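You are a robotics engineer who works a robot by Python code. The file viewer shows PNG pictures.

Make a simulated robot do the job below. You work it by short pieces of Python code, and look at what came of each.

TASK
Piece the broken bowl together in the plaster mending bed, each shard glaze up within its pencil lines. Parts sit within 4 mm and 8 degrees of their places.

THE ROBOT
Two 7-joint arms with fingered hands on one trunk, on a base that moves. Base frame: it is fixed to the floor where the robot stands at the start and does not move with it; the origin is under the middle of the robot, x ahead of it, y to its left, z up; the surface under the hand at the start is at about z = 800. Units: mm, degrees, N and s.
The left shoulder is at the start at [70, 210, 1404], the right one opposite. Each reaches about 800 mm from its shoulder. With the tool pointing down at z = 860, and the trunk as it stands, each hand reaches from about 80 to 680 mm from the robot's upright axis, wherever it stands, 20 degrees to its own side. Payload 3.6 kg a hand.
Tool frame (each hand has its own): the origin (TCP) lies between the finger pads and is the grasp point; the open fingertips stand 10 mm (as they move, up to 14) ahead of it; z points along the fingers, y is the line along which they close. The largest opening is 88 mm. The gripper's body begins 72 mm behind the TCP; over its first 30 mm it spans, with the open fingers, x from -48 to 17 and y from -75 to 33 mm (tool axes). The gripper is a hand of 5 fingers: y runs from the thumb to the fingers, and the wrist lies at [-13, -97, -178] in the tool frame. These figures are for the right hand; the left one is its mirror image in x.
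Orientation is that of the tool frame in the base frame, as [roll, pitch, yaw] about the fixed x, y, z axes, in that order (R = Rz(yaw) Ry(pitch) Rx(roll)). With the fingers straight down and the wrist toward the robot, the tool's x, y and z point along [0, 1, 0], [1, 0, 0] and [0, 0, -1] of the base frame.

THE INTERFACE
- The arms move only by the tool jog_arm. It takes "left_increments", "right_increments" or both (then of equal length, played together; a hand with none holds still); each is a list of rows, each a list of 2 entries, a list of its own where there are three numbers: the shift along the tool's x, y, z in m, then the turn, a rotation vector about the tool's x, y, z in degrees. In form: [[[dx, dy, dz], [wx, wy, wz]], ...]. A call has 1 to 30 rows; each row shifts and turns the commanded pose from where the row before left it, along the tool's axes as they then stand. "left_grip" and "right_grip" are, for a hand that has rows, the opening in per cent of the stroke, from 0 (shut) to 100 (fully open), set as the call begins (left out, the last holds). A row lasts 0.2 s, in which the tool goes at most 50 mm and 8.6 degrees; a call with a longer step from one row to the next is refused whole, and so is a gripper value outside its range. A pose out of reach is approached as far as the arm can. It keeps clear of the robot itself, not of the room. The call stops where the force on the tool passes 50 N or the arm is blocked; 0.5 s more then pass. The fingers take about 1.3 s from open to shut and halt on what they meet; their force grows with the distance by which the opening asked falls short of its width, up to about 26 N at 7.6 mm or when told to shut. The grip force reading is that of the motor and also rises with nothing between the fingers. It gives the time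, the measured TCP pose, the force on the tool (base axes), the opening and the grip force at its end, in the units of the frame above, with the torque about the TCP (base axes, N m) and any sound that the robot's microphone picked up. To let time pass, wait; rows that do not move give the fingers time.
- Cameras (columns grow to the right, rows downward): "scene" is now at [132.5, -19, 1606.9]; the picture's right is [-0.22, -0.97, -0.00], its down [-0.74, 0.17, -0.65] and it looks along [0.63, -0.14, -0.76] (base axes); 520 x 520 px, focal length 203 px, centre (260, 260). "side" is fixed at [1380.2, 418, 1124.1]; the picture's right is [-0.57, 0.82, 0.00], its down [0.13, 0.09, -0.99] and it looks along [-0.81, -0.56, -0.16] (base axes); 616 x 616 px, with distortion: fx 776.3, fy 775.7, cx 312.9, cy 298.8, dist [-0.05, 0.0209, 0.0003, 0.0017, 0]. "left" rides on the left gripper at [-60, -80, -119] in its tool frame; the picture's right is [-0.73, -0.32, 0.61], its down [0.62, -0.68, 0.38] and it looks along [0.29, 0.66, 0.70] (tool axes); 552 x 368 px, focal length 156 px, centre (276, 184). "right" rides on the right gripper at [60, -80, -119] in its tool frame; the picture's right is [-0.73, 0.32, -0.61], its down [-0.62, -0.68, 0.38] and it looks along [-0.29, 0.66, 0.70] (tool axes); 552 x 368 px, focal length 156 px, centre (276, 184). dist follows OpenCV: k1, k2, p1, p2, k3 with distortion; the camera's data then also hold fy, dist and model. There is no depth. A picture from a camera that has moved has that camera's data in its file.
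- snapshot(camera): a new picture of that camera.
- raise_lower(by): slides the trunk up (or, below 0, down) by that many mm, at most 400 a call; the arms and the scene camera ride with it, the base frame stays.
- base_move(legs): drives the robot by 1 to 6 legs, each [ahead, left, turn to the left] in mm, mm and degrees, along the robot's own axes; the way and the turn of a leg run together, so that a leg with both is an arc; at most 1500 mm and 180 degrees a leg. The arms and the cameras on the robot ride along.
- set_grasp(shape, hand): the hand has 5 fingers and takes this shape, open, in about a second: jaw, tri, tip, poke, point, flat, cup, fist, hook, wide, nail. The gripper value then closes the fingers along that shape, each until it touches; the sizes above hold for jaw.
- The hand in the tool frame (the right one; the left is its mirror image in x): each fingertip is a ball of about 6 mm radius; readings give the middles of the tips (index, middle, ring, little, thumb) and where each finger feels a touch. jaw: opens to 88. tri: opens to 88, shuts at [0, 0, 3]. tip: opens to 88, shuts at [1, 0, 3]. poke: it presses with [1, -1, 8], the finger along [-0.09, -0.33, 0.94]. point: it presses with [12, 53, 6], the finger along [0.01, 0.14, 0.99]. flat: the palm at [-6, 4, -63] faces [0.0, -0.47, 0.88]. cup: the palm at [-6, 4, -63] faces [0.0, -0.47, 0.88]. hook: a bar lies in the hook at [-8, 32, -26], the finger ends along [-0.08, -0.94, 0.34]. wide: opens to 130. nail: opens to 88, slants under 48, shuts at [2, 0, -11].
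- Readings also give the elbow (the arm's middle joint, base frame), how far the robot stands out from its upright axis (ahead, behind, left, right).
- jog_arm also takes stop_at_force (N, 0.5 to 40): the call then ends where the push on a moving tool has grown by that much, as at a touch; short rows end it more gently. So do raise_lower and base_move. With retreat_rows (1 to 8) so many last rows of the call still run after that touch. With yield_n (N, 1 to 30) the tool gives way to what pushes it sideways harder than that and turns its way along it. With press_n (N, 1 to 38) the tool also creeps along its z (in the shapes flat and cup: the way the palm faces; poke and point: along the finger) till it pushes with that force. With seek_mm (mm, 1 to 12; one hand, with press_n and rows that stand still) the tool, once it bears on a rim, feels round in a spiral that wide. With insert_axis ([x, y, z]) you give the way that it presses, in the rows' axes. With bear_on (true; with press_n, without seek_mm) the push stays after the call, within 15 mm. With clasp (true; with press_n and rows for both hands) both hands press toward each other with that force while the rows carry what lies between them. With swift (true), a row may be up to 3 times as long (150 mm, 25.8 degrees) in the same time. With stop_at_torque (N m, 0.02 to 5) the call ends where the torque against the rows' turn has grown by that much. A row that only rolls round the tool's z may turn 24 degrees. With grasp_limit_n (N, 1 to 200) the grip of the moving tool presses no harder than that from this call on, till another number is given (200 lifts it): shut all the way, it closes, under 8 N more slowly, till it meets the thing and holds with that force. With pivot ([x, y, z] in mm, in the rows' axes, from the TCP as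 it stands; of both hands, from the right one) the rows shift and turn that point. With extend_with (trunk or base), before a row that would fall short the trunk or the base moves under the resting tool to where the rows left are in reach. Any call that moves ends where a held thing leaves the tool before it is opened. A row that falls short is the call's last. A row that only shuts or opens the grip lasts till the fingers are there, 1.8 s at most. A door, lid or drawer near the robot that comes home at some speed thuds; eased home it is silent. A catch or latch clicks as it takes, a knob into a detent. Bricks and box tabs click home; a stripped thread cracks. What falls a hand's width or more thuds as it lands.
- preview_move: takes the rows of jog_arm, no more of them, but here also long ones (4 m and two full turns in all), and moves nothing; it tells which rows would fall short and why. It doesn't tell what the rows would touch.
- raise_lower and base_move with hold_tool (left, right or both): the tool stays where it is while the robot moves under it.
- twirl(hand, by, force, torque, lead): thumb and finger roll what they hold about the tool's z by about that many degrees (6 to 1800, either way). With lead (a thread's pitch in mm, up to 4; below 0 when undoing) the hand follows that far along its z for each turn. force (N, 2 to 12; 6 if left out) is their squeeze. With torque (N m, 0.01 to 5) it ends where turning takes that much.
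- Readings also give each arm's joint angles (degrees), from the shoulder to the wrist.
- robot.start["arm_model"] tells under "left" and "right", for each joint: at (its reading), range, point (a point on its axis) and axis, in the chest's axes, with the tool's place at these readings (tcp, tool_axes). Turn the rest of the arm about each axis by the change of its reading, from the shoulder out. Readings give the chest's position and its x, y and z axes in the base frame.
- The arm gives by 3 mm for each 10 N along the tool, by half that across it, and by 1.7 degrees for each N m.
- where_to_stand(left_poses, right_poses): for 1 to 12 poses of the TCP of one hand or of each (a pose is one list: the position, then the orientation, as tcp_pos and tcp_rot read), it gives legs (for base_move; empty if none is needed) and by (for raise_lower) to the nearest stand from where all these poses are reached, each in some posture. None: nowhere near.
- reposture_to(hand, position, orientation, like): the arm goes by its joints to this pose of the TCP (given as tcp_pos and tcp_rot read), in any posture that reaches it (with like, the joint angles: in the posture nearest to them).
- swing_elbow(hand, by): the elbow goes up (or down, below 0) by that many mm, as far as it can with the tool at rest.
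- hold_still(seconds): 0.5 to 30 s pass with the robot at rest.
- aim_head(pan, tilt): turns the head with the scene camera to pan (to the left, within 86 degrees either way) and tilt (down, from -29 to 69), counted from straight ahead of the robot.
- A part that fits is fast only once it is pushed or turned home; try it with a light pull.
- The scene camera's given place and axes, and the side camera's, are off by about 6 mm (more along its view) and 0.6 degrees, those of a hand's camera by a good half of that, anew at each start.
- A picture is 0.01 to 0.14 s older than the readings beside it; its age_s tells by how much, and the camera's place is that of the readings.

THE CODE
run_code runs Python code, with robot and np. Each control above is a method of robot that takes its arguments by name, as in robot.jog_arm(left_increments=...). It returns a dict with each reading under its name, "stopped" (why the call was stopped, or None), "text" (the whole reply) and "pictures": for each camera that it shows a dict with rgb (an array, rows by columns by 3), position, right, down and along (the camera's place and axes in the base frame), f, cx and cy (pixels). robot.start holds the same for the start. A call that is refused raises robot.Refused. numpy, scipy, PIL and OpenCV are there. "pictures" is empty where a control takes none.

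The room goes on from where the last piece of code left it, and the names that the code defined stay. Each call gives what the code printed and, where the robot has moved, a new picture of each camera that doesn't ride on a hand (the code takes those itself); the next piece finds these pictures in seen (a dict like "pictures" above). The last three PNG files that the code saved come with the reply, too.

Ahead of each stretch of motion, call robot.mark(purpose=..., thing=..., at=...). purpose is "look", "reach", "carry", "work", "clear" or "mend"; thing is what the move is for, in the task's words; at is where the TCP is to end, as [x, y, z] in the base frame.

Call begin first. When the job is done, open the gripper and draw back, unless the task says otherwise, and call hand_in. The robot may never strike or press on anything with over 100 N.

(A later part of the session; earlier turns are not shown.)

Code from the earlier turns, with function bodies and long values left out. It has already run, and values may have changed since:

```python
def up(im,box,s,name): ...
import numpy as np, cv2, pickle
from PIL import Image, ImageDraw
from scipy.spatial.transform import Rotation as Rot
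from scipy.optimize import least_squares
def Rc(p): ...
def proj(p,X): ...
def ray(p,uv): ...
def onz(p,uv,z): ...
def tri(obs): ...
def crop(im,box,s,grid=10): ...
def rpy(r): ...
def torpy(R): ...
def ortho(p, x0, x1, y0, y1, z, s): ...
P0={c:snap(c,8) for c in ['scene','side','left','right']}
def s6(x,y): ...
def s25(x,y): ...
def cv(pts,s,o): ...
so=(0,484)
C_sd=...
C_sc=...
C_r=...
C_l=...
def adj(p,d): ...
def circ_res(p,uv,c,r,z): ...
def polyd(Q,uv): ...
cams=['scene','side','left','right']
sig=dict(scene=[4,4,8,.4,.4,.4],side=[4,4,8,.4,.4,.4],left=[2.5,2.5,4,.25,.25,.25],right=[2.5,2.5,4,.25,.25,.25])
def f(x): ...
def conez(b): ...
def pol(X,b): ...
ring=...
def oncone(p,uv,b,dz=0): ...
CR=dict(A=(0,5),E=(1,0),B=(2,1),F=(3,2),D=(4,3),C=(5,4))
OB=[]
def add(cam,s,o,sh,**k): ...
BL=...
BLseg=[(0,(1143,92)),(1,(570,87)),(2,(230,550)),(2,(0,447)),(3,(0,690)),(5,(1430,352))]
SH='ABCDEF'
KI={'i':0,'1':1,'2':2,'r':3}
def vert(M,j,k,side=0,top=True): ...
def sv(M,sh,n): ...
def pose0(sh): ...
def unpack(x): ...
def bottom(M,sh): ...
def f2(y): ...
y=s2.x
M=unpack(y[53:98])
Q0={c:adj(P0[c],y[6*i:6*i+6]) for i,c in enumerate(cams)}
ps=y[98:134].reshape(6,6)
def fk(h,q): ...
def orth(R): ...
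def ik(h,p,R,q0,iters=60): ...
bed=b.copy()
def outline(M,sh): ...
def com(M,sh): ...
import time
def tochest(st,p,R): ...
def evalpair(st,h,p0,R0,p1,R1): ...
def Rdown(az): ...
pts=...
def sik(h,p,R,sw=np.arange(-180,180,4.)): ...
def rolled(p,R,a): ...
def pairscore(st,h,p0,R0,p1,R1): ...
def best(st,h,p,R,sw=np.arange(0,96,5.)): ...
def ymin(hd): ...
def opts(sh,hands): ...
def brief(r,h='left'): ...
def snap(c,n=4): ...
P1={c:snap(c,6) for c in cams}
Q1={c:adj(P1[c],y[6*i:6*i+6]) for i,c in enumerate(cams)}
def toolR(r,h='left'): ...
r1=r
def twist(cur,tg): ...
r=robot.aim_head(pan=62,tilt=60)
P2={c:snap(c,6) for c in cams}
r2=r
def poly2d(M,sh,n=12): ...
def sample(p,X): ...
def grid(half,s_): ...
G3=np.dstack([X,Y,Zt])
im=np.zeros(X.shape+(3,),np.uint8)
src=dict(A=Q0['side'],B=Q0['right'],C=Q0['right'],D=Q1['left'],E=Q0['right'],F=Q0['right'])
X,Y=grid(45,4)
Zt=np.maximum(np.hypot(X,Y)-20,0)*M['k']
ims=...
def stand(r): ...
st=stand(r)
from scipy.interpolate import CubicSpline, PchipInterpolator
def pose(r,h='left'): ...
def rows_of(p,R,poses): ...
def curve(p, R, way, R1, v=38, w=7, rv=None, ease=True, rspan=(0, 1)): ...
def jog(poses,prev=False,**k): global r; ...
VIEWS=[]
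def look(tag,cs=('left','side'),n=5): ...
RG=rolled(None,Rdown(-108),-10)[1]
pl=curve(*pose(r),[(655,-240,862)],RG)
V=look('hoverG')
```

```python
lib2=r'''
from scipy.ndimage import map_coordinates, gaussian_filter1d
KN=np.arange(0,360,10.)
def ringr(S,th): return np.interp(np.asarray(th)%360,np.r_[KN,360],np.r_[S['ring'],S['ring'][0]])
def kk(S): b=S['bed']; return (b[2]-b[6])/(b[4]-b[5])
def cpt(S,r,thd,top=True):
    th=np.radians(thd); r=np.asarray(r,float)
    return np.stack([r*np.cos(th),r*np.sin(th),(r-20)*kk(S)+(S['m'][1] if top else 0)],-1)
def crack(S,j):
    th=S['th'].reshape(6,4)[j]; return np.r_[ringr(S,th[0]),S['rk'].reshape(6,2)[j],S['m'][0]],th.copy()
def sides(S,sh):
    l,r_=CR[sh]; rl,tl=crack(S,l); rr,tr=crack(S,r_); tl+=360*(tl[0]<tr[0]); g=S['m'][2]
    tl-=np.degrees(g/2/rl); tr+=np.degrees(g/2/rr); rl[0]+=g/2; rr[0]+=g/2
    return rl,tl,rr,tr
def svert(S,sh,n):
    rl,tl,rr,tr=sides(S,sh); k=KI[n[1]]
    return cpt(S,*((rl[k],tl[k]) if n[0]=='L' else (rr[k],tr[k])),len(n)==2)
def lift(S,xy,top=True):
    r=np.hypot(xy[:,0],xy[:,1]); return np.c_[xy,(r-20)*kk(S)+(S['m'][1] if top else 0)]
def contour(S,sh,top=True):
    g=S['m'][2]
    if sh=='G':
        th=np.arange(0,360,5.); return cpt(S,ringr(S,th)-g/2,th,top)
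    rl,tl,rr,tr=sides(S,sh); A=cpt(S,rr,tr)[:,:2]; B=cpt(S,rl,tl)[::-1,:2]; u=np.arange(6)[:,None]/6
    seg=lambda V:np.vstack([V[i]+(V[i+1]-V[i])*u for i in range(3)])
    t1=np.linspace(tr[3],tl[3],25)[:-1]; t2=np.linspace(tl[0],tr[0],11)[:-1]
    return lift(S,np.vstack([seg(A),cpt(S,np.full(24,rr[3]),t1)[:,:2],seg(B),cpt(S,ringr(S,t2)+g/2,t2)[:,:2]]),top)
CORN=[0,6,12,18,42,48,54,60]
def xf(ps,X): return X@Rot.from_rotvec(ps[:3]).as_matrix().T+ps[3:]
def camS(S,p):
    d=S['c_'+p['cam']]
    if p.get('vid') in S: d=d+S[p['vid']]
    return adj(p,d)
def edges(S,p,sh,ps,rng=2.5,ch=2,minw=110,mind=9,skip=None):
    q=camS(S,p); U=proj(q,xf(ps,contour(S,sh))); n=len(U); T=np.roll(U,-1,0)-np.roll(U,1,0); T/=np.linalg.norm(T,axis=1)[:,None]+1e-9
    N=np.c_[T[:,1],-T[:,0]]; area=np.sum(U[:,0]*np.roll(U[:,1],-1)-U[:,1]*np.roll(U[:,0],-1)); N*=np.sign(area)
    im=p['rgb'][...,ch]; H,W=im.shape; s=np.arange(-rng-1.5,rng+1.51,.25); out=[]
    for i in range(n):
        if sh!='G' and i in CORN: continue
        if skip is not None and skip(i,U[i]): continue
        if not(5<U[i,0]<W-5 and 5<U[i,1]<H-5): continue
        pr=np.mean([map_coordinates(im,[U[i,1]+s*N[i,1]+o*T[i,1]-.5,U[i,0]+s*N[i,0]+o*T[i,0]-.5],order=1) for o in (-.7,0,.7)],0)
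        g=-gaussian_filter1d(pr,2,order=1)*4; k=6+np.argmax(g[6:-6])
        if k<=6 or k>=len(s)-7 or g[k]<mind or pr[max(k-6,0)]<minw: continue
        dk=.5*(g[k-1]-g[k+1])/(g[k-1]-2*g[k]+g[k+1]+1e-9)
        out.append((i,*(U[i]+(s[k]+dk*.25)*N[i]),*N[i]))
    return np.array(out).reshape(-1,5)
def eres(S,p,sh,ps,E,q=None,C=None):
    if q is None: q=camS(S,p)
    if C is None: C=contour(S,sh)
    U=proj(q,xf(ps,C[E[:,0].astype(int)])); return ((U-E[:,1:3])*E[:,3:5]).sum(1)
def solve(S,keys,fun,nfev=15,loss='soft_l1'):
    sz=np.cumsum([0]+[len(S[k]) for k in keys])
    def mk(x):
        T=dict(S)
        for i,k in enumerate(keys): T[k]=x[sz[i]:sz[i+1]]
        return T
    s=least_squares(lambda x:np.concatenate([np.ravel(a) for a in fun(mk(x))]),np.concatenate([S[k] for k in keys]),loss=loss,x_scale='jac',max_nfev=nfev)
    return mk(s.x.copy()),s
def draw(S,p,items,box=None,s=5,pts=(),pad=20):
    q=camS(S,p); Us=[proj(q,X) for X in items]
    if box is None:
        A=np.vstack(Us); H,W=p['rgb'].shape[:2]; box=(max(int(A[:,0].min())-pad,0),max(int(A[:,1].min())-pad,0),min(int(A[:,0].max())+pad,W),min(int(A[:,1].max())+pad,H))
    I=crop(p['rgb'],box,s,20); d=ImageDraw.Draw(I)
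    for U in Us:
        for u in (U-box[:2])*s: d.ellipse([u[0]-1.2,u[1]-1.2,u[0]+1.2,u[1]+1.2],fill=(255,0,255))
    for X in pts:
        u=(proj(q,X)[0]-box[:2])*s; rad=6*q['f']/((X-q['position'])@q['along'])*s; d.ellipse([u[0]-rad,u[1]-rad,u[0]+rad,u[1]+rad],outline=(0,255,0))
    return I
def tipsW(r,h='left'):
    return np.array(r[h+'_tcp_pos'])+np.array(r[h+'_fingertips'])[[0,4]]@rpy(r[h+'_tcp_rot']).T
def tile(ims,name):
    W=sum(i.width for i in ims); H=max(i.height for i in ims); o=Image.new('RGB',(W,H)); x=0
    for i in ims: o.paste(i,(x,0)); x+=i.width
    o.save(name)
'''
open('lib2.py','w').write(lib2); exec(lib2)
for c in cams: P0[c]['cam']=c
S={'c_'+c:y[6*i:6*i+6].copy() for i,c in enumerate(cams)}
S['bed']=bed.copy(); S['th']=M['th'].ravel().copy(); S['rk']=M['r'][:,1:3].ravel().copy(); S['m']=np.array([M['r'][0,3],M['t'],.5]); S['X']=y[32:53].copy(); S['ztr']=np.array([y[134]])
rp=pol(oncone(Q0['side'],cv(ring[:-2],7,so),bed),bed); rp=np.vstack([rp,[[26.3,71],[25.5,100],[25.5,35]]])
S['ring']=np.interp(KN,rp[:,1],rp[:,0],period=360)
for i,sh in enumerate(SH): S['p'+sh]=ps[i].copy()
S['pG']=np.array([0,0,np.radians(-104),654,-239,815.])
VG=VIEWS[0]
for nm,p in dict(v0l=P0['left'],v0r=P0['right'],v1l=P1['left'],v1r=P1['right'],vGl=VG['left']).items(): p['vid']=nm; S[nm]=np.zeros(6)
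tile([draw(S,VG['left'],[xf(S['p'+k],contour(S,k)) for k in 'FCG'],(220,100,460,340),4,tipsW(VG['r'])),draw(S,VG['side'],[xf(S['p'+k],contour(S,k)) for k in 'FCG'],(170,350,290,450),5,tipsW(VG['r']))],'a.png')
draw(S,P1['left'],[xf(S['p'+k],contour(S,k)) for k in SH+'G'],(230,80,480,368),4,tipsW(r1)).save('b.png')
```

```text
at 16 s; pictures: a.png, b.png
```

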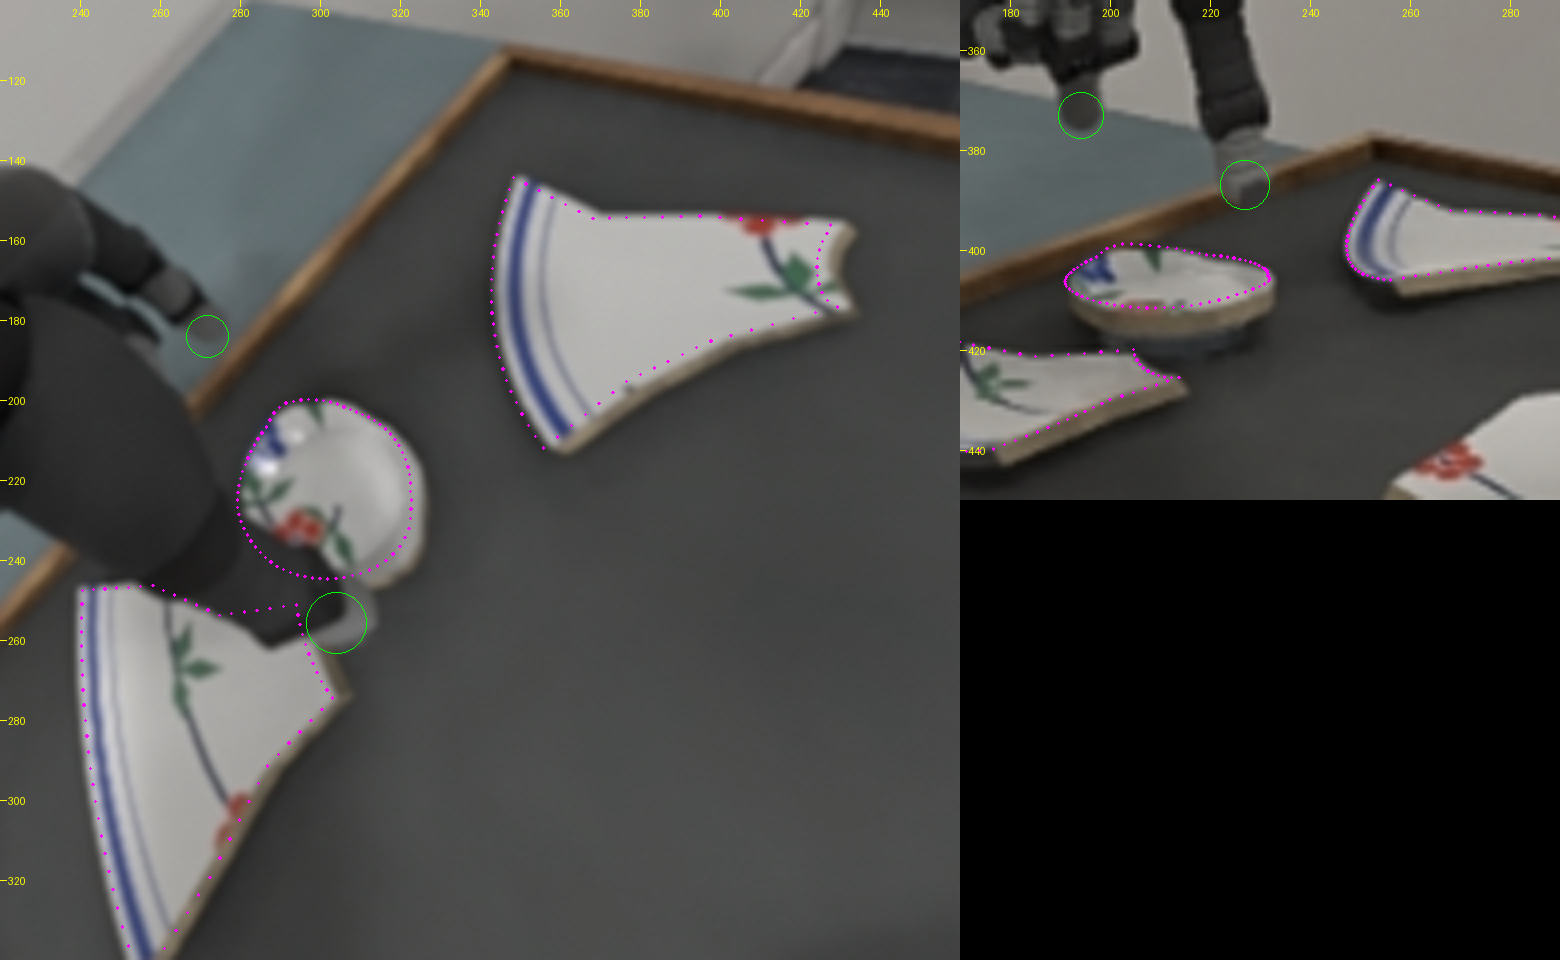

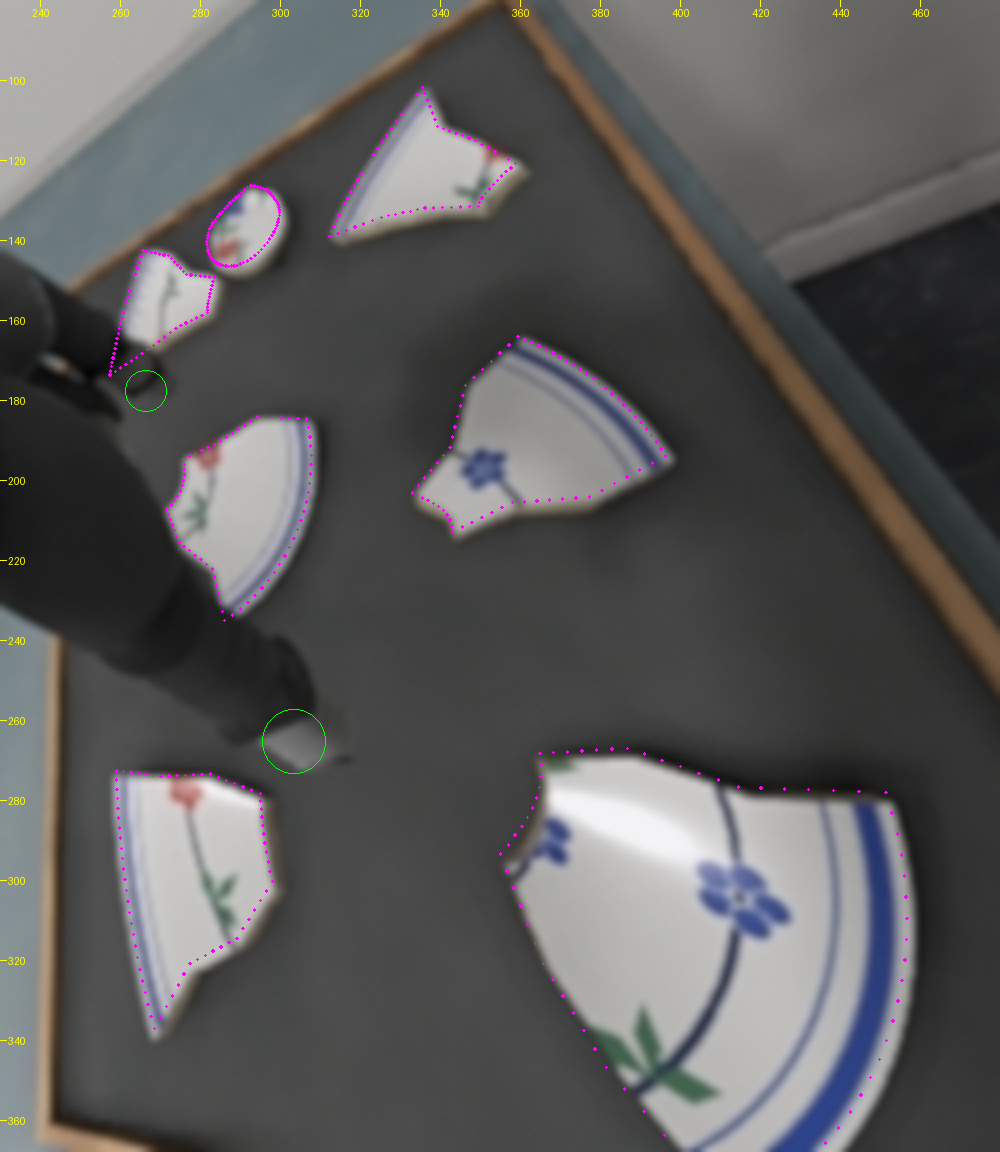

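```python
r0t=dict(left_tcp_pos=[541.3,148.9,944.1],left_tcp_rot=[-180,0,90],left_fingertips=[[-1.2,49.5,.8],[0,0,0],[0,0,0],[0,0,0],[.2,-49.9,.6]])
SD=P0['side']
TIP=[(SD,tipsW(r1),[(336.5,329.7),(422.3,334.7)],.8),(SD,tipsW(VG['r']),[(194,372),(227,386.5)],.8),(SD,tipsW(r0t),[(523.8,344.8),(553.3,329.3)],.8),
     (VG['left'],tipsW(VG['r']),[(270.8,180.2),(306.5,253.5)],1.5)]
EV=[(P0['side'],'ABCDEFG'),(P0['left'],'ABDE'),(P0['right'],'ABCEFG'),(P1['left'],'ABCDEFG'),(P1['right'],'EFG'),(VG['left'],'CFG')]
EV=[(p,k,'p'+k) for p,ks in EV for k in ks]
RINGPX=cv(ring[:-1],7,so)
EXTRA=[]
def total(S):
    o=[S['c_'+c]/np.array(sig[c])/1.3 for c in cams]+[S[v]/np.array([.6,.6,.6,.1,.1,.1]) for v in S if v[0]=='v']
    b=S['bed']; cx,cy,zt,ro,ri,rr,zr,zb=b; X=S['X'].reshape(-1,3); org=np.array([cx,cy,zr]); Q={c:camS(S,P0[c]) for c in cams}
    for k,ob in enumerate(pts.values()):
        for c,u in ob: o.append((proj(Q[c],X[k])[0]-u)/1.)
    o+=[circ_res(Q['side'],C_sd['out'],(cx,cy),ro,zt)/.4,circ_res(Q['side'],C_sd['inn'],(cx,cy),ri,zt)/.5,circ_res(Q['side'],C_sd['rec'],(cx,cy),rr,zr)/.4,circ_res(Q['side'],C_sd['recb'],(cx,cy),rr,zb)/.7]
    for c,u in (('scene',C_sc),('right',C_r),('left',C_l)): o.append(circ_res(Q[c],u,(cx,cy),ro,zt)/.7)
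    o+=[(X[:4,2]-X[:4,2].mean())/.5,[(X[4,2]-X[5,2])/.5]]
    CK=[cpt(S,*crack(S,j),False)+org for j in range(6)]
    for j,k,u in BL: o.append((proj(Q['side'],CK[j][k])[0]-cv(u,7,so))/.6)
    for j,u in BLseg: o.append(polyd(proj(Q['side'],CK[j]),cv([u],7,so))/.6)
    th=np.arange(0,361,5.); o.append(polyd(proj(Q['side'],org+cpt(S,ringr(S,th),th,False)),RINGPX)/.5)
    o.append((np.roll(S['ring'],1)+np.roll(S['ring'],-1)-2*S['ring'])/1.); o.append([(S['m'][2]-.8)/.6])
    for c,sh,n,u in OBB: o.append((proj(Q[c],xf(S['p'+sh],svert(S,sh,n)))[0]-u)/1.)
    Cs={k:contour(S,k) for k in SH+'G'}; qs={}
    for (p,sh,pk),E in zip(EV,EE):
        if id(p) not in qs: qs[id(p)]=camS(S,p)
        o.append(eres(S,p,sh,S[pk],E,qs[id(p)],Cs[sh])/(.8 if sh!='G' else 1.))
    for p,W,u,w in TIP: o.append((proj(camS(S,p),W)-np.array(u))/w)
    for sh in SH:
        B=xf(S['p'+sh],Cs[sh]-[0,0,S['m'][1]]); o.append([(B[18:43,2].min()-S['ztr'][0])/.5,(B[60:,2].min()-S['ztr'][0])/.5])
    o.append((Rot.from_rotvec(S['pG'][:3]).apply([0,0,1])[:2])/.005)
    for fn in EXTRA: o+=fn(S)
    return o
OBB=[q for q in OB if q[0]=='side']
def report(S):
    for k in S:
        if k[0] in 'cv' or k in('bed','m','ztr','ring'): print(k,S[k])
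    print('slope',np.degrees(np.arctan(kk(S))))
KEYS=list(S)
t0=time.time()
for it,rg in enumerate((3.5,2.5,2)):
    EE=[edges(S,p,sh,S[pk],rg) for p,sh,pk in EV]
    S,s_=solve(S,KEYS,total,6); print(it,len(s_.fun),np.sqrt(np.mean(s_.fun**2)),time.time()-t0)
report(S); print('G',S['pG'][3:],np.degrees(S['pG'][2]))
for p,W,u,w in TIP: print((proj(camS(S,p),W)-np.array(u)).ravel())
tile([draw(S,VG['left'],[xf(S['p'+k],contour(S,k)) for k in 'FCG'],(220,100,460,340),4,tipsW(VG['r'])),draw(S,VG['side'],[xf(S['p'+k],contour(S,k)) for k in 'FCG'],(170,350,290,450),5,tipsW(VG['r']))],'a.png')
draw(S,SD,[xf(S['p'+k],contour(S,k)) for k in SH+'G'],(130,375,520,520),4).save('b.png')
```

```text
Traceback (most recent call last):
  File "code26", line 43, in <module>
    S,s_=solve(S,KEYS,total,6); print(it,len(s_.fun),np.sqrt(np.mean(s_.fun**2)),time.time()-t0)
         ~~~~~^^^^^^^^^^^^^^^^
  File "code26", line 13, in total
    for k,ob in enumerate(pts.values()):
                          ^^^^^^^^^^
AttributeError: 'numpy.ndarray' object has no attribute 'values'
at 16 s; pictures: none, as the robot has not moved
```

```python
pts=dict(
 tray_fl=[('scene',s6(107,437)),('side',s25(1076,485)),('left',(549/2,285/2)),('right',(270/2,(769-736)/2))],
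 tray_nl=[('scene',s6(125,820)),('side',s25(1382,208)),('left',(716/2,540/2))],
 tray_fr=[('scene',s6(627,342)),('side',s25(181,222)),('right',(547/2,(1027-736)/2))],
 tray_nr=[('scene',s6(771,677)),('side',s25(632,67)),('right',(430/2,(1222-736)/2))],
 tab_nl=[('scene',s6(80,862)),('side',s25(1450,240)),('left',(695/2,586/2))],
 tab_nr=[('scene',s6(1008,652)),('side',s25(422,40)),('right',(560/2,(1324-736)/2))],
 board=[('scene',(207,247.2)),('side',(284,598)),('left',(273.5,108.3)),('right',(190,35))])
t0=time.time()
for it,rg in enumerate((3.5,2.5,2)):
    EE=[edges(S,p,sh,S[pk],rg) for p,sh,pk in EV]
    S,s_=solve(S,KEYS,total,5); print(it,len(s_.fun),np.sqrt(np.mean(s_.fun**2)),time.time()-t0)
    if time.time()-t0>70: break
report(S); print('G',S['pG'][3:],np.degrees(S['pG'][2]))
for p,W,u,w in TIP: print((proj(camS(S,p),W)-np.array(u)).ravel())
tile([draw(S,VG['left'],[xf(S['p'+k],contour(S,k)) for k in 'FCG'],(220,100,460,340),4,tipsW(VG['r'])),draw(S,VG['side'],[xf(S['p'+k],contour(S,k)) for k in 'FCG'],(170,350,290,450),5,tipsW(VG['r']))],'a.png')
draw(S,SD,[xf(S['p'+k],contour(S,k)) for k in SH+'G'],(130,375,520,520),4).save('b.png')
```

```text
0 2078 0.8271822311910944 17.671333074569702
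1 2138 0.666667656801827 35.33775091171265
2 2116 0.5661927677772759 47.11357259750366
c_scene [-2.34 -1.63 -6.18 -0.23  0.4   0.16]
c_side [ 3.18  0.23 -2.15 -0.01 -0.15  0.3 ]
c_left [-3.84  5.79  7.19  0.24 -0.03 -0.48]
c_right [ 2.76  0.78  2.1  -0.2  -0.04 -0.13]
bed [1049.5     9.35  867.52   80.97   74.97   20.41  834.31  827.6 ]
m [91.76  5.48  0.64]
ztr [806.47]
ring [30.01 29.97 29.33 28.55 28.03 27.65 27.5  27.19 26.35 25.49 24.79 24.8  25.39 25.7  25.6  25.76 26.04 26.76 27.85 29.11 29.61 29.06 27.29 26.42 26.41 26.09
 25.62 25.21 24.93 24.61 24.32 24.87 26.15 27.11 27.68 28.59]
v0l [-0.76 -0.31  0.03 -0.04  0.03 -0.07]
v0r [-0.24 -0.31 -0.27 -0.03  0.09  0.02]
v1l [-0.34  0.17 -2.96  0.07  0.03 -0.01]
v1r [-1.35  0.46  0.03  0.01 -0.36  0.01]
vGl [ 0.86  1.09 -2.06  0.06 -0.08 -0.04]
slope 31.3302391984769
G [ 656.73 -234.17  812.07] -110.65337344012809
[-0.99 -0.91 -1.54 -0.74]
[ 1.04 -0.46  0.3  -1.45]
[-1.38 -0.94 -0.12 -0.67]
[ 1.94 -0.36 -0.76 -3.05]
at 16 s; pictures: a.png, b.png
```

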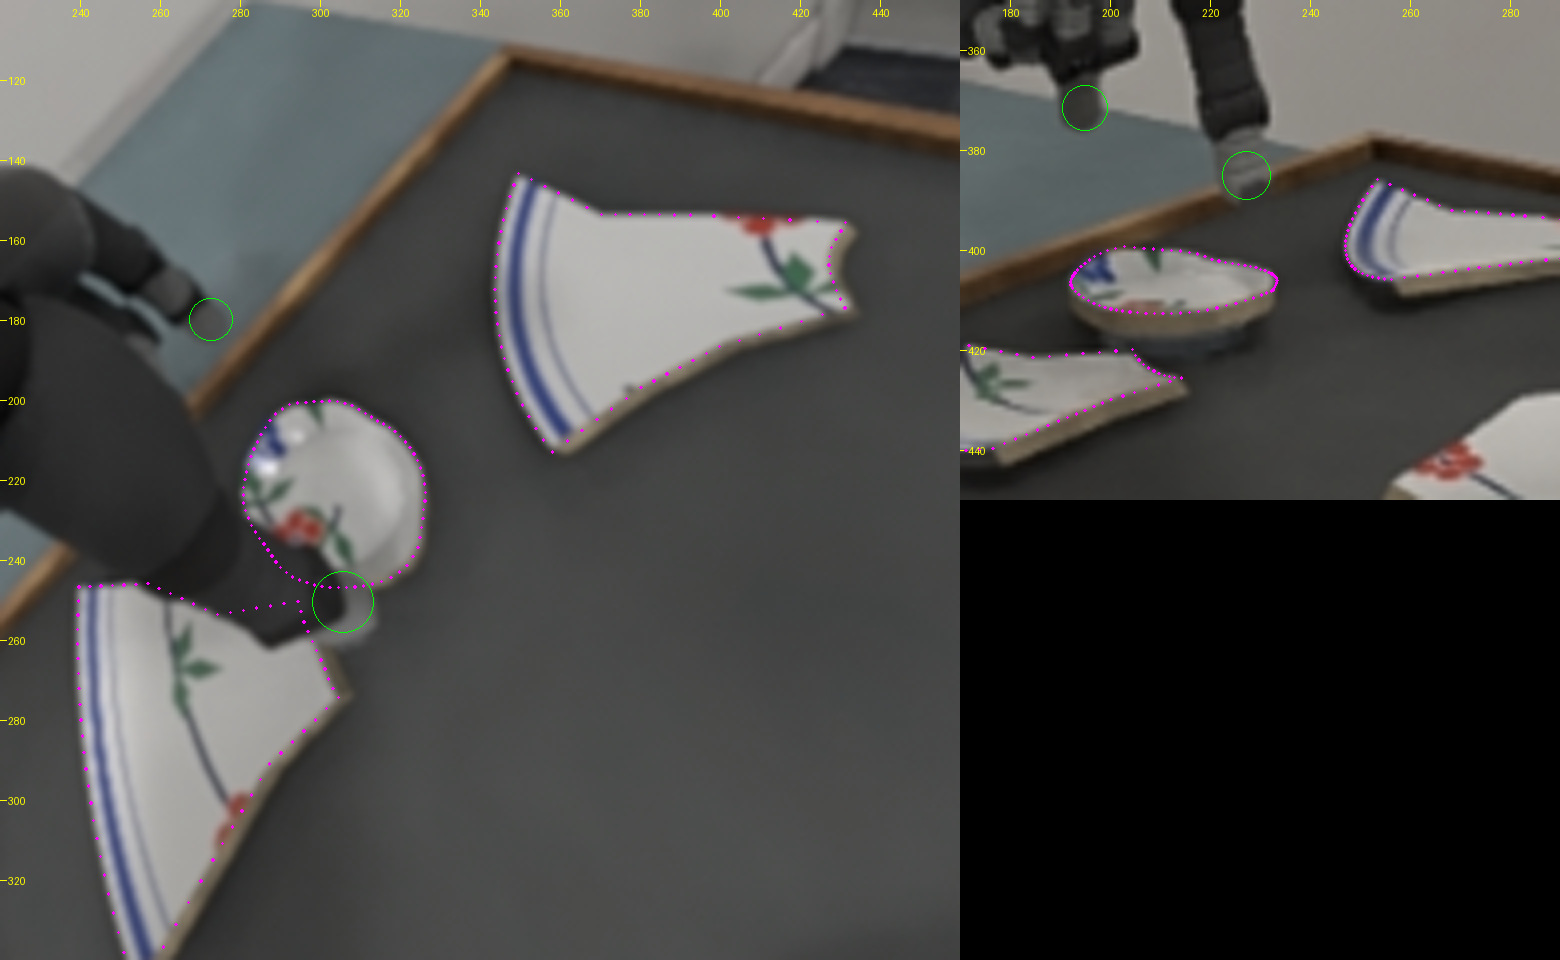

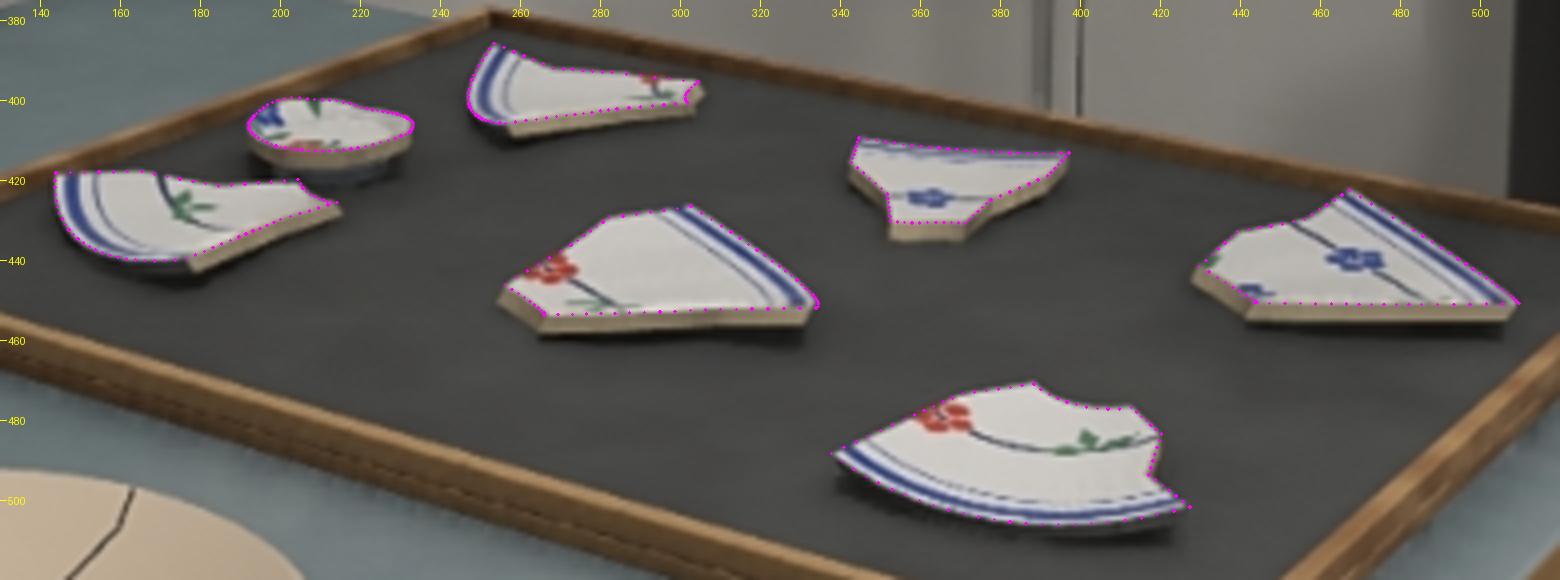

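```python
def segd(u,a,b):
    a=np.array(a,float);b=np.array(b,float); t=np.clip((u-a)@(b-a)/((b-a)@(b-a)),0,1); return np.linalg.norm(u-a-t*(b-a)),t
def handskip(S,p,r):
    if p['cam']!='left': return None
    ti,tt=proj(camS(S,p),tipsW(r))
    def sk(i,u):
        d,t=segd(u,tt,(225,205)); d2,t2=segd(u,ti,(225,160))
        return d<15+t*22 or d2<8+t2*12 or u[0]<222
    return sk
RD={id(P0['left']):robot.start,id(P1['left']):r1,id(VG['left']):VG['r']}
S['bias']=np.array([0,.5,0.]); BI=dict(side=0,left=1,right=2)
def eres(S,p,sh,ps,E,q=None,C=None):
    if q is None: q=camS(S,p)
    if C is None: C=contour(S,sh)
    U=proj(q,xf(ps,C[E[:,0].astype(int)])); return ((U-E[:,1:3])*E[:,3:5]).sum(1)+S['bias'][BI[p['cam']]]
EXTRA=[lambda S:[S['bias']/.5,[(S['pG'][5]-S['ztr'][0]-(S['bed'][6]-S['bed'][7]))/1.]]]
KEYS=list(S)
t0=time.time()
for it,rg in enumerate((2,2)):
    EE=[edges(S,p,sh,S[pk],rg,skip=handskip(S,p,RD.get(id(p)))) for p,sh,pk in EV]
    S,s_=solve(S,KEYS,total,7); print(it,len(s_.fun),np.sqrt(np.mean(s_.fun**2)),time.time()-t0)
report(S); print(S['bias'],'G',S['pG'][3:],np.degrees(S['pG'][2]))
for p,W,u,w in TIP: print((proj(camS(S,p),W)-np.array(u)).ravel())
def assemble(S,src,half=45,s=8):
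    X,Y=grid(half,s); G3=np.dstack([X,Y,np.maximum(np.hypot(X,Y)-20,0)*kk(S)+S['m'][1]]); im=np.zeros(X.shape+(3,),np.uint8)
    for sh,(p,ps_) in src.items():
        t=sample(camS(S,p),xf(ps_,G3.reshape(-1,3)).reshape(G3.shape)); pg=contour(S,sh)
        mk=np.zeros(X.shape,np.uint8); cv2.fillPoly(mk,[np.round(np.c_[(half-pg[:,1])*s,(half-pg[:,0])*s]).astype(np.int32)],1); im[mk>0]=t[mk>0]
    return Image.fromarray(im)
base=dict(A=(SD,S['pA']),B=(P0['right'],S['pB']),C=(VG['left'],S['pC']),D=(P1['left'],S['pD']),E=(P0['right'],S['pE']),F=(VG['left'],S['pF']))
tile([assemble(S,dict(base,G=(p,S['pG'])),42,6) for p in (VG['left'],P0['right'],SD)],'a.png')
```

```text
0 2092 0.4870739965609801 28.388739109039307
1 2100 0.4967047045208995 63.036823749542236
c_scene [-1.91 -1.29 -6.05 -0.26  0.33  0.07]
c_side [-0.94 -0.    2.46 -0.04 -0.37  0.29]
c_left [-3.08  4.18  4.6   0.21  0.11 -0.68]
c_right [ 1.75  1.92  1.85 -0.2  -0.25 -0.27]
bed [1048.46    7.22  868.82   80.51   74.56   20.26  835.85  829.23]
m [90.61  5.64  1.35]
ztr [807.39]
ring [29.2  29.04 28.53 27.77 27.22 26.93 26.72 26.31 25.56 24.71 24.22 24.41 25.02 25.46 25.49 25.65 26.   26.73 27.81 29.04 29.51 28.74 26.86 26.26 26.26 25.9
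 25.39 24.96 24.69 24.32 23.99 24.67 25.91 26.82 27.44 28.24]
v0l [-0.37 -0.13  0.39 -0.02  0.02 -0.03]
v0r [-0.24 -0.01 -0.46 -0.03  0.1  -0.  ]
v1l [-0.17 -0.27 -0.59  0.01  0.02 -0.02]
v1r [ 0.31  0.07  0.52  0.01 -0.2  -0.02]
vGl [ 0.53  0.71  0.14  0.03 -0.03  0.02]
slope 31.265679528226034
[0.12 0.66 0.2 ] G [ 655.53 -235.56  813.32] -107.7079652632026
[-0.3  -0.14 -0.33  0.05]
[ 0.58  0.52  0.21 -0.38]
[ 0.49 -0.12  1.39  0.04]
[ 2.09  1.58 -0.67 -0.55]
at 16 s; pictures: a.png
```

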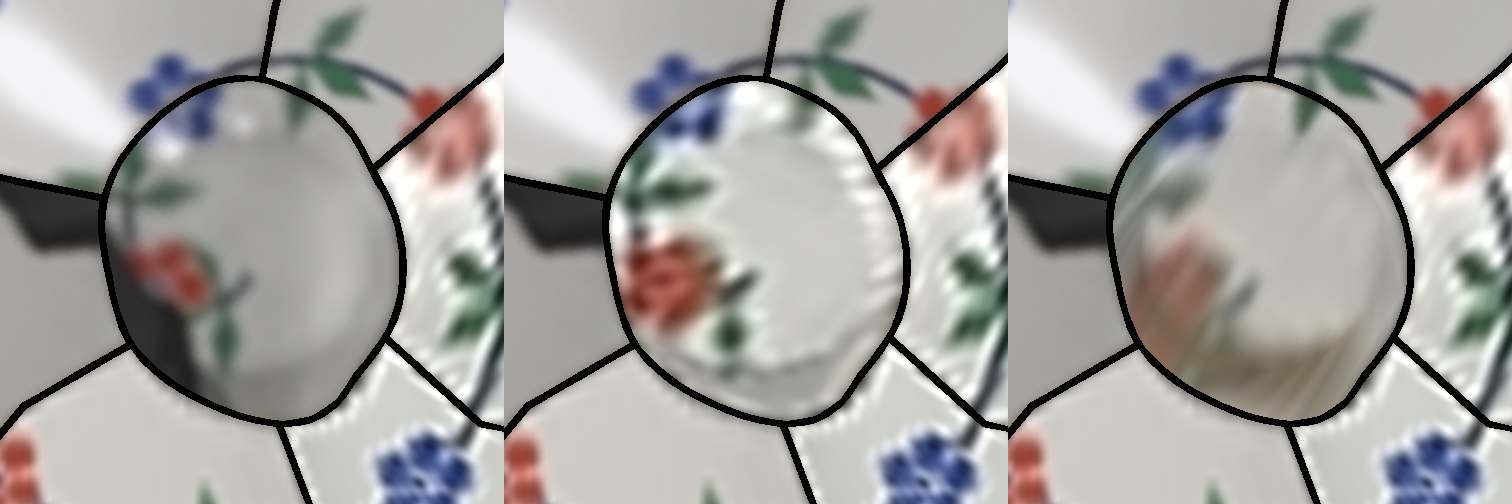

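```python
RG=pose(r)[1]
azv=RG[:,1]; midp=np.r_[S['pG'][3:5]+0.7*azv[:2],824.3]
tg=midp-RG@np.array([-.2,-.5,3.6]); print(tg)
robot.mark(purpose='reach',thing='foot shard',at=tg.tolist())
jog(curve(*pose(r),[tg],RG,v=12),stop_at_force=6)
V=look('atG')
tile([draw(S,V['left'],[xf(S['pG'],contour(S,'G'))],(240,150,360,280),6,tipsW(r)),draw(S,V['side'],[xf(S['pG'],contour(S,'G'))],(170,360,260,440),8,tipsW(r))],'a.png')
print(tipsW(r), xf(np.r_[-S['pG'][:3],0,0,0],tipsW(r)-S['pG'][3:]))
```

```text
[ 655.94 -236.96  827.81]
t 18.2 stop None pos [653.9, -237.4, 828.7] rot [-179.9, 10.0, -17.8] F [-0.8, 0.5, 0.4] T [-0.01, 0.03, -0.01] w 70.9 ff 0.0
  q [-5.8, 42.3, -2.1, 69.8, 39.6, -30.2, 25.7] tips [-0.4, 41.1, 3.0] [0.0, -42.2, 2.6] base [651.0, 432.9, -139.0] chest [648.7, 429.7, 1359.7] {}
  err [-2.04 -0.44  0.89] [0.03 0.1  0.  ] rows 4
[[ 640.45 -276.24  825.74]
 [ 666.38 -197.08  826.21]] [[ 43.29  -2.03  12.59]
 [-40.01  -1.41  12.73]]
at 18 s; pictures: scene, side, a.png
```

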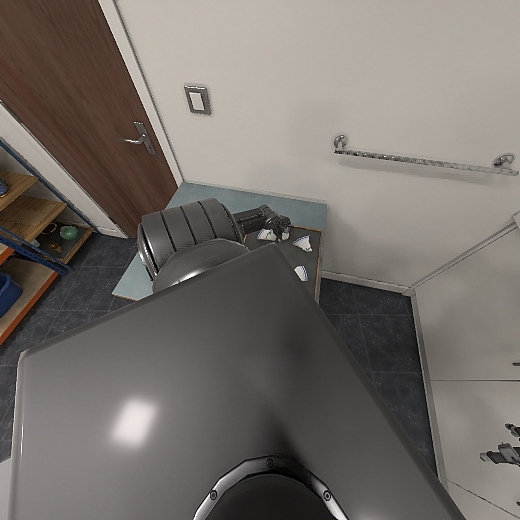

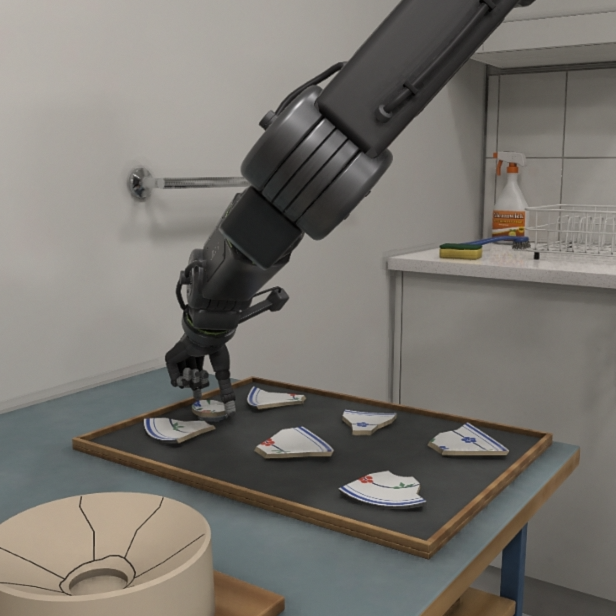

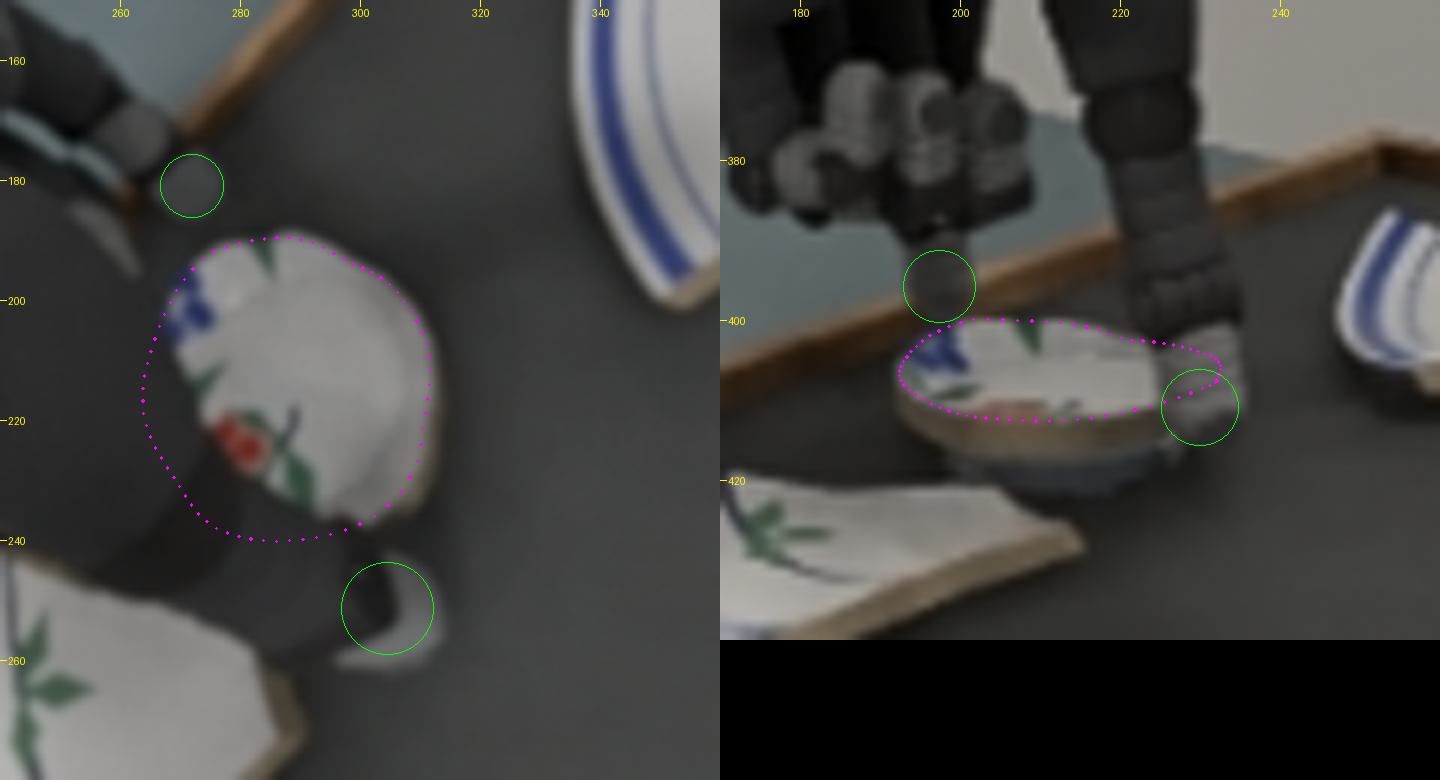

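```python
robot.mark(purpose='reach',thing='foot shard',at=tg.tolist())
p_,R_=pose(r)
jog([(tg+[0,0,-.3],R_)])
p_,R_=pose(r)
jog([(p_,R_)],left_grip=0,grasp_limit_n=7)
print(r['text'])
V=look('gripG')
tile([draw(S,V['left'],[xf(S['pG'],contour(S,'G'))],(240,150,360,280),6,tipsW(r)),draw(S,V['side'],[xf(S['pG'],contour(S,'G'))],(170,360,260,440),8,tipsW(r))],'a.png')
print(xf(np.r_[-S['pG'][:3],0,0,0],tipsW(r)-S['pG'][3:]))
```

```text
t 18.8 stop None pos [657.4, -236.0, 826.8] rot [-179.9, 9.9, -17.8] F [-0.1, 0.5, -0.4] T [-0.01, -0.01, -0.01] w 70.9 ff 0.2
  q [-6.0, 42.3, -2.1, 69.5, 39.9, -29.7, 25.5] tips [-0.4, 41.1, 3.0] [0.0, -42.2, 2.6] base [651.0, 432.9, -139.0] chest [648.8, 429.7, 1359.7] {}
  err [ 1.46  0.96 -0.71] [-0.03 -0.1  -0.  ] rows 1
t 20.5 stop None pos [657.0, -236.9, 827.2] rot [-179.9, 9.9, -17.8] F [0.4, 0.0, 1.9] T [0.04, 0.0, -0.03] w 50.5 ff 6.9
  q [-6.0, 42.4, -2.1, 69.6, 40.0, -29.9, 25.5] tips [-0.3, 29.7, 2.9] [-0.2, -34.0, 3.3] base [651.0, 432.9, -139.0] chest [648.8, 429.9, 1359.8] {'left_touch': [[0.4, 25.7, 3.2], None, None, None, [-0.9, -30.2, 4.3]]}
  err [-0.4 -0.9  0.4] [0. 0. 0.] rows 1
time: 20.5
left_tcp_pos: [657.0, -236.9, 827.2]
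left_tcp_rot: [-179.9, 9.9, -17.8]
left_contact_force: [0.4, 0.0, 1.9]
left_mean force: [0.2, -0.03, 0.57]
left_wrist_torque: [0.04, 0.0, -0.03]
left_gripper_width: 50.5
left_finger_force: 6.9
left_shape: tip
left_fingertips: [[-0.3, 29.7, 2.9], [6.5, -3.5, -45.1], [21.2, -5.7, -51.5], [29.5, -6.6, -56.5], [-0.2, -34.0, 3.3]]
left_touch: [[0.4, 25.7, 3.2], -, -, -, [-0.9, -30.2, 4.3]]
left_joint angles: [-6.0, 42.4, -2.1, 69.6, 40.0, -29.9, 25.5]
left_elbow: [864.6, 67.4, 1129.5]
right_tcp_pos: [89.1, 331.5, 961.4]
right_tcp_rot: [179.9, 0.0, -49.0]
right_contact_force: [-0.8, -0.6, 0.3]
right_mean force: [0.16, -0.02, -0.19]
right_wrist_torque: [0.01, -0.02, 0.01]
right_gripper_width: 87.7
right_finger_force: 0.0
right_shape: jaw
right_fingertips: [[5.0, 48.7, 1.9], [-9.3, 50.4, 2.8], [-22.8, 49.6, 0.5], [-36.6, 47.7, -16.0], [0.9, -50.0, 0.5]]
right_joint angles: [3.4, 38.8, -13.7, 108.0, 24.6, -64.7, 24.2]
right_elbow: [302.2, 657.5, 1119.9]
left joints allow a turn about the tool's z of: [10.0, -110.0]
trunk travel left (down, up): [-895.0, 45.0]
robot x, y, heading: [651.0, 432.9, -139.0]
stands out: [552.0, 267.0, 574.0, 472.0]
chest position: [648.8, 429.9, 1359.8]
chest axes: [[-0.754, -0.6569, -0.0014], [0.6569, -0.754, -0.0004], [-0.0008, -0.0012, 1.0]]
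head pan, tilt: [62.0, 59.9]
[[ 30.48   0.92  11.15]
 [-33.22   1.07  10.6 ]]
at 20 s; pictures: scene, side, a.png
```

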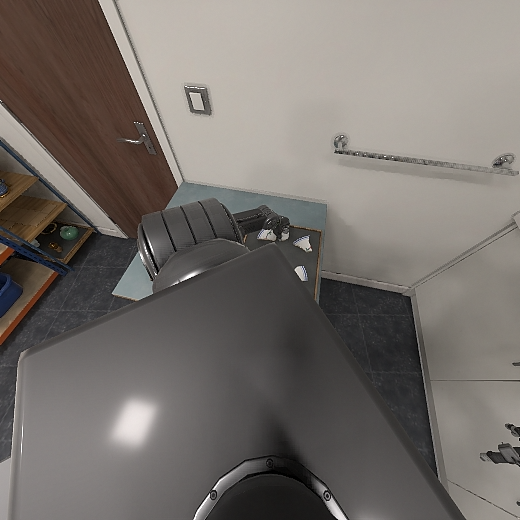

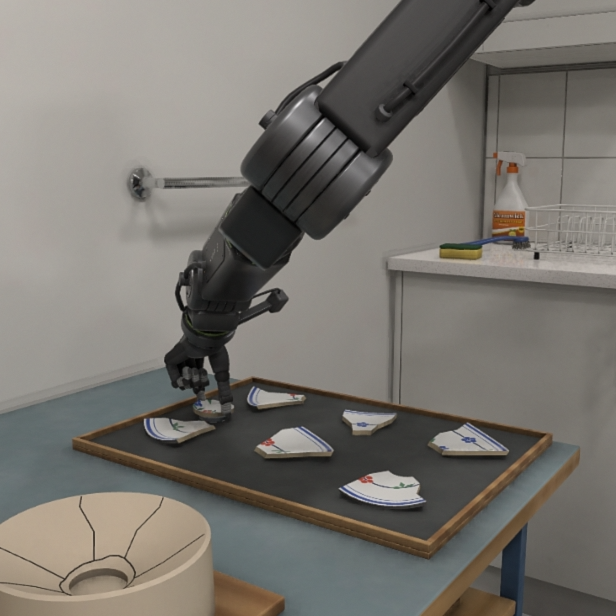

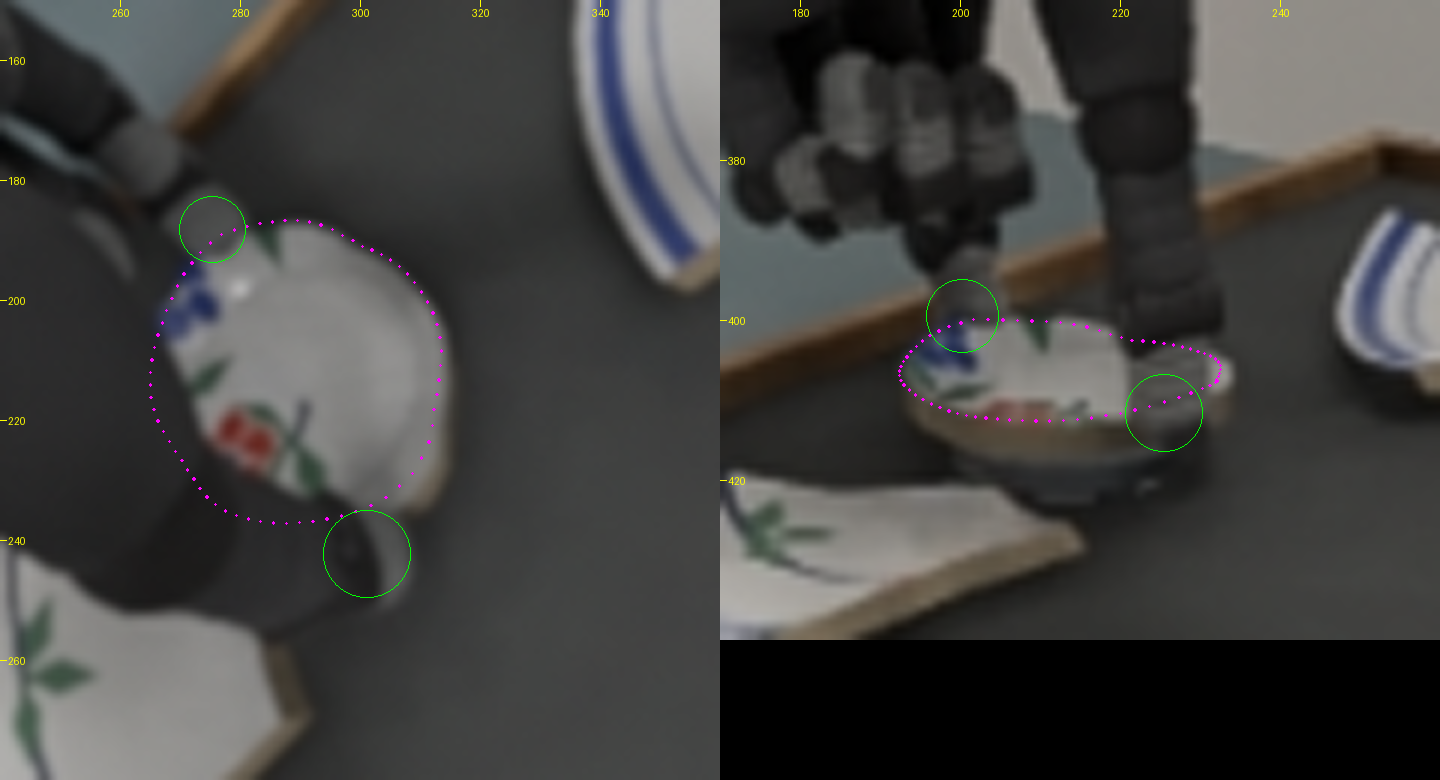

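```python
def T4(ps_): T=np.eye(4); T[:3,:3]=Rot.from_rotvec(ps_[:3]).as_matrix(); T[:3,3]=ps_[3:]; return T
def P6(T): return np.r_[Rot.from_matrix(T[:3,:3]).as_rotvec(),T[:3,3]]
def TT(p,R): T=np.eye(4); T[:3,:3]=R; T[:3,3]=p; return T
def cen(sh):
    if sh=='G': return np.array([0,0,5.])
    rl,tl,rr,tr=sides(S,sh); rs=np.linspace((rr[0]+rl[0])/2,rr[3],80); Sx=np.zeros(3);W=0
    for q in rs:
        t=np.radians(np.linspace(np.interp(q,rr,tr),np.interp(q,rl,tl),40)); w=q*(t[-1]-t[0])
        Sx+=w*np.array([q*np.cos(t).mean(),q*np.sin(t).mean(),(q-20)*kk(S)+S['m'][1]/2]); W+=w
    return Sx/W
def fitpose(sh,ps0,views,sp=(3,3,3),sr=(4,4,4),rngs=(4,3,2,2),extra=None,**ek):
    # views: list of (picture, skip); returns pose
    c=cen(sh); T0=T4(ps0); cw=xf(ps0,c[None])[0]; C=contour(S,sh); d=np.zeros(6)
    def mk(d):
        R=Rot.from_rotvec(np.radians(d[3:])).as_matrix(); return P6(TT(cw+d[:3]-R@cw,R)@T0)
    for rg in rngs:
        Es=[edges(S,p,sh,mk(d),rg,skip=sk,**ek) for p,sk in views]; qs=[camS(S,p) for p,_ in views]
        def fn(d):
            q=mk(d); return np.concatenate([eres(S,p,sh,q,E,qq,C)/.7 for (p,_),E,qq in zip(views,Es,qs)]+[d/np.r_[sp,sr]]+(extra(q) if extra else []))
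        s_=least_squares(fn,d,loss='soft_l1'); d=s_.x
    print('fit',sh,'shift',d[:3],'turn',d[3:],'n',[len(E) for E in Es],'rms %.2f'%np.sqrt(np.mean(s_.fun**2)))
    return mk(d)
def hv(V): return (V['left'],handskip(S,V['left'],V['r']))
def sideskip(V):
    W=proj(camS(S,V['side']),tipsW(V['r'])); return lambda i,u: any(segd(u,w,w-[0,30])[0]<8 for w in W)
pG=fitpose('G',S['pG'],[hv(V),(V['side'],sideskip(V))],sp=(3,3,.5),sr=(1,1,3))
H=np.linalg.inv(TT(*pose(r)))@T4(pG); print(H)
def org(): return S['bed'][[0,1,6]]
Tt=TT(org(),np.eye(3))@np.linalg.inv(H); print(Tt[:3,3],torpy(Tt[:3,:3]))
p_,R_=pose(r); hp=Tt[:3,3]+[0,0,36]
pl=curve(p_,R_,[p_+[2,1,35],p_+[70,45,85],hp+[-90,-55,38],hp],Tt[:3,:3],v=32,rspan=(.06,.95))
print(len(pl),jog(pl,True)); print(best(stand(r),'left',Tt[:3,3],Tt[:3,:3]))
```

```text
fit G shift [1.32 2.5  2.59] turn [-0.42 -3.52  0.31] n [17, 16] rms 1.15
[[ 0.01  0.97 -0.23  0.95]
 [ 1.   -0.01  0.01 -3.65]
 [ 0.01 -0.23 -0.97 11.29]
 [ 0.    0.    0.    1.  ]]
[1051.96    8.85  847.12] [179.17  13.19  89.41]
22 every row is in reach
left fingertips at the last pose, as now bent (base frame): [[1082.0, 8.0, 880.0], [1049.0, 26.0, 925.0], [1046.0, 41.0, 927.0], [1045.0, 51.0, 930.0], [1019.0, 8.0, 879.0]]
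(np.float64(14.867339426738118), array([ -49.11,    6.87,   46.06,   97.46,   -3.19,  -62.58,  113.47,   75.  , -147.66,  269.03, -213.08]))
at 20 s; pictures: scene, side
```

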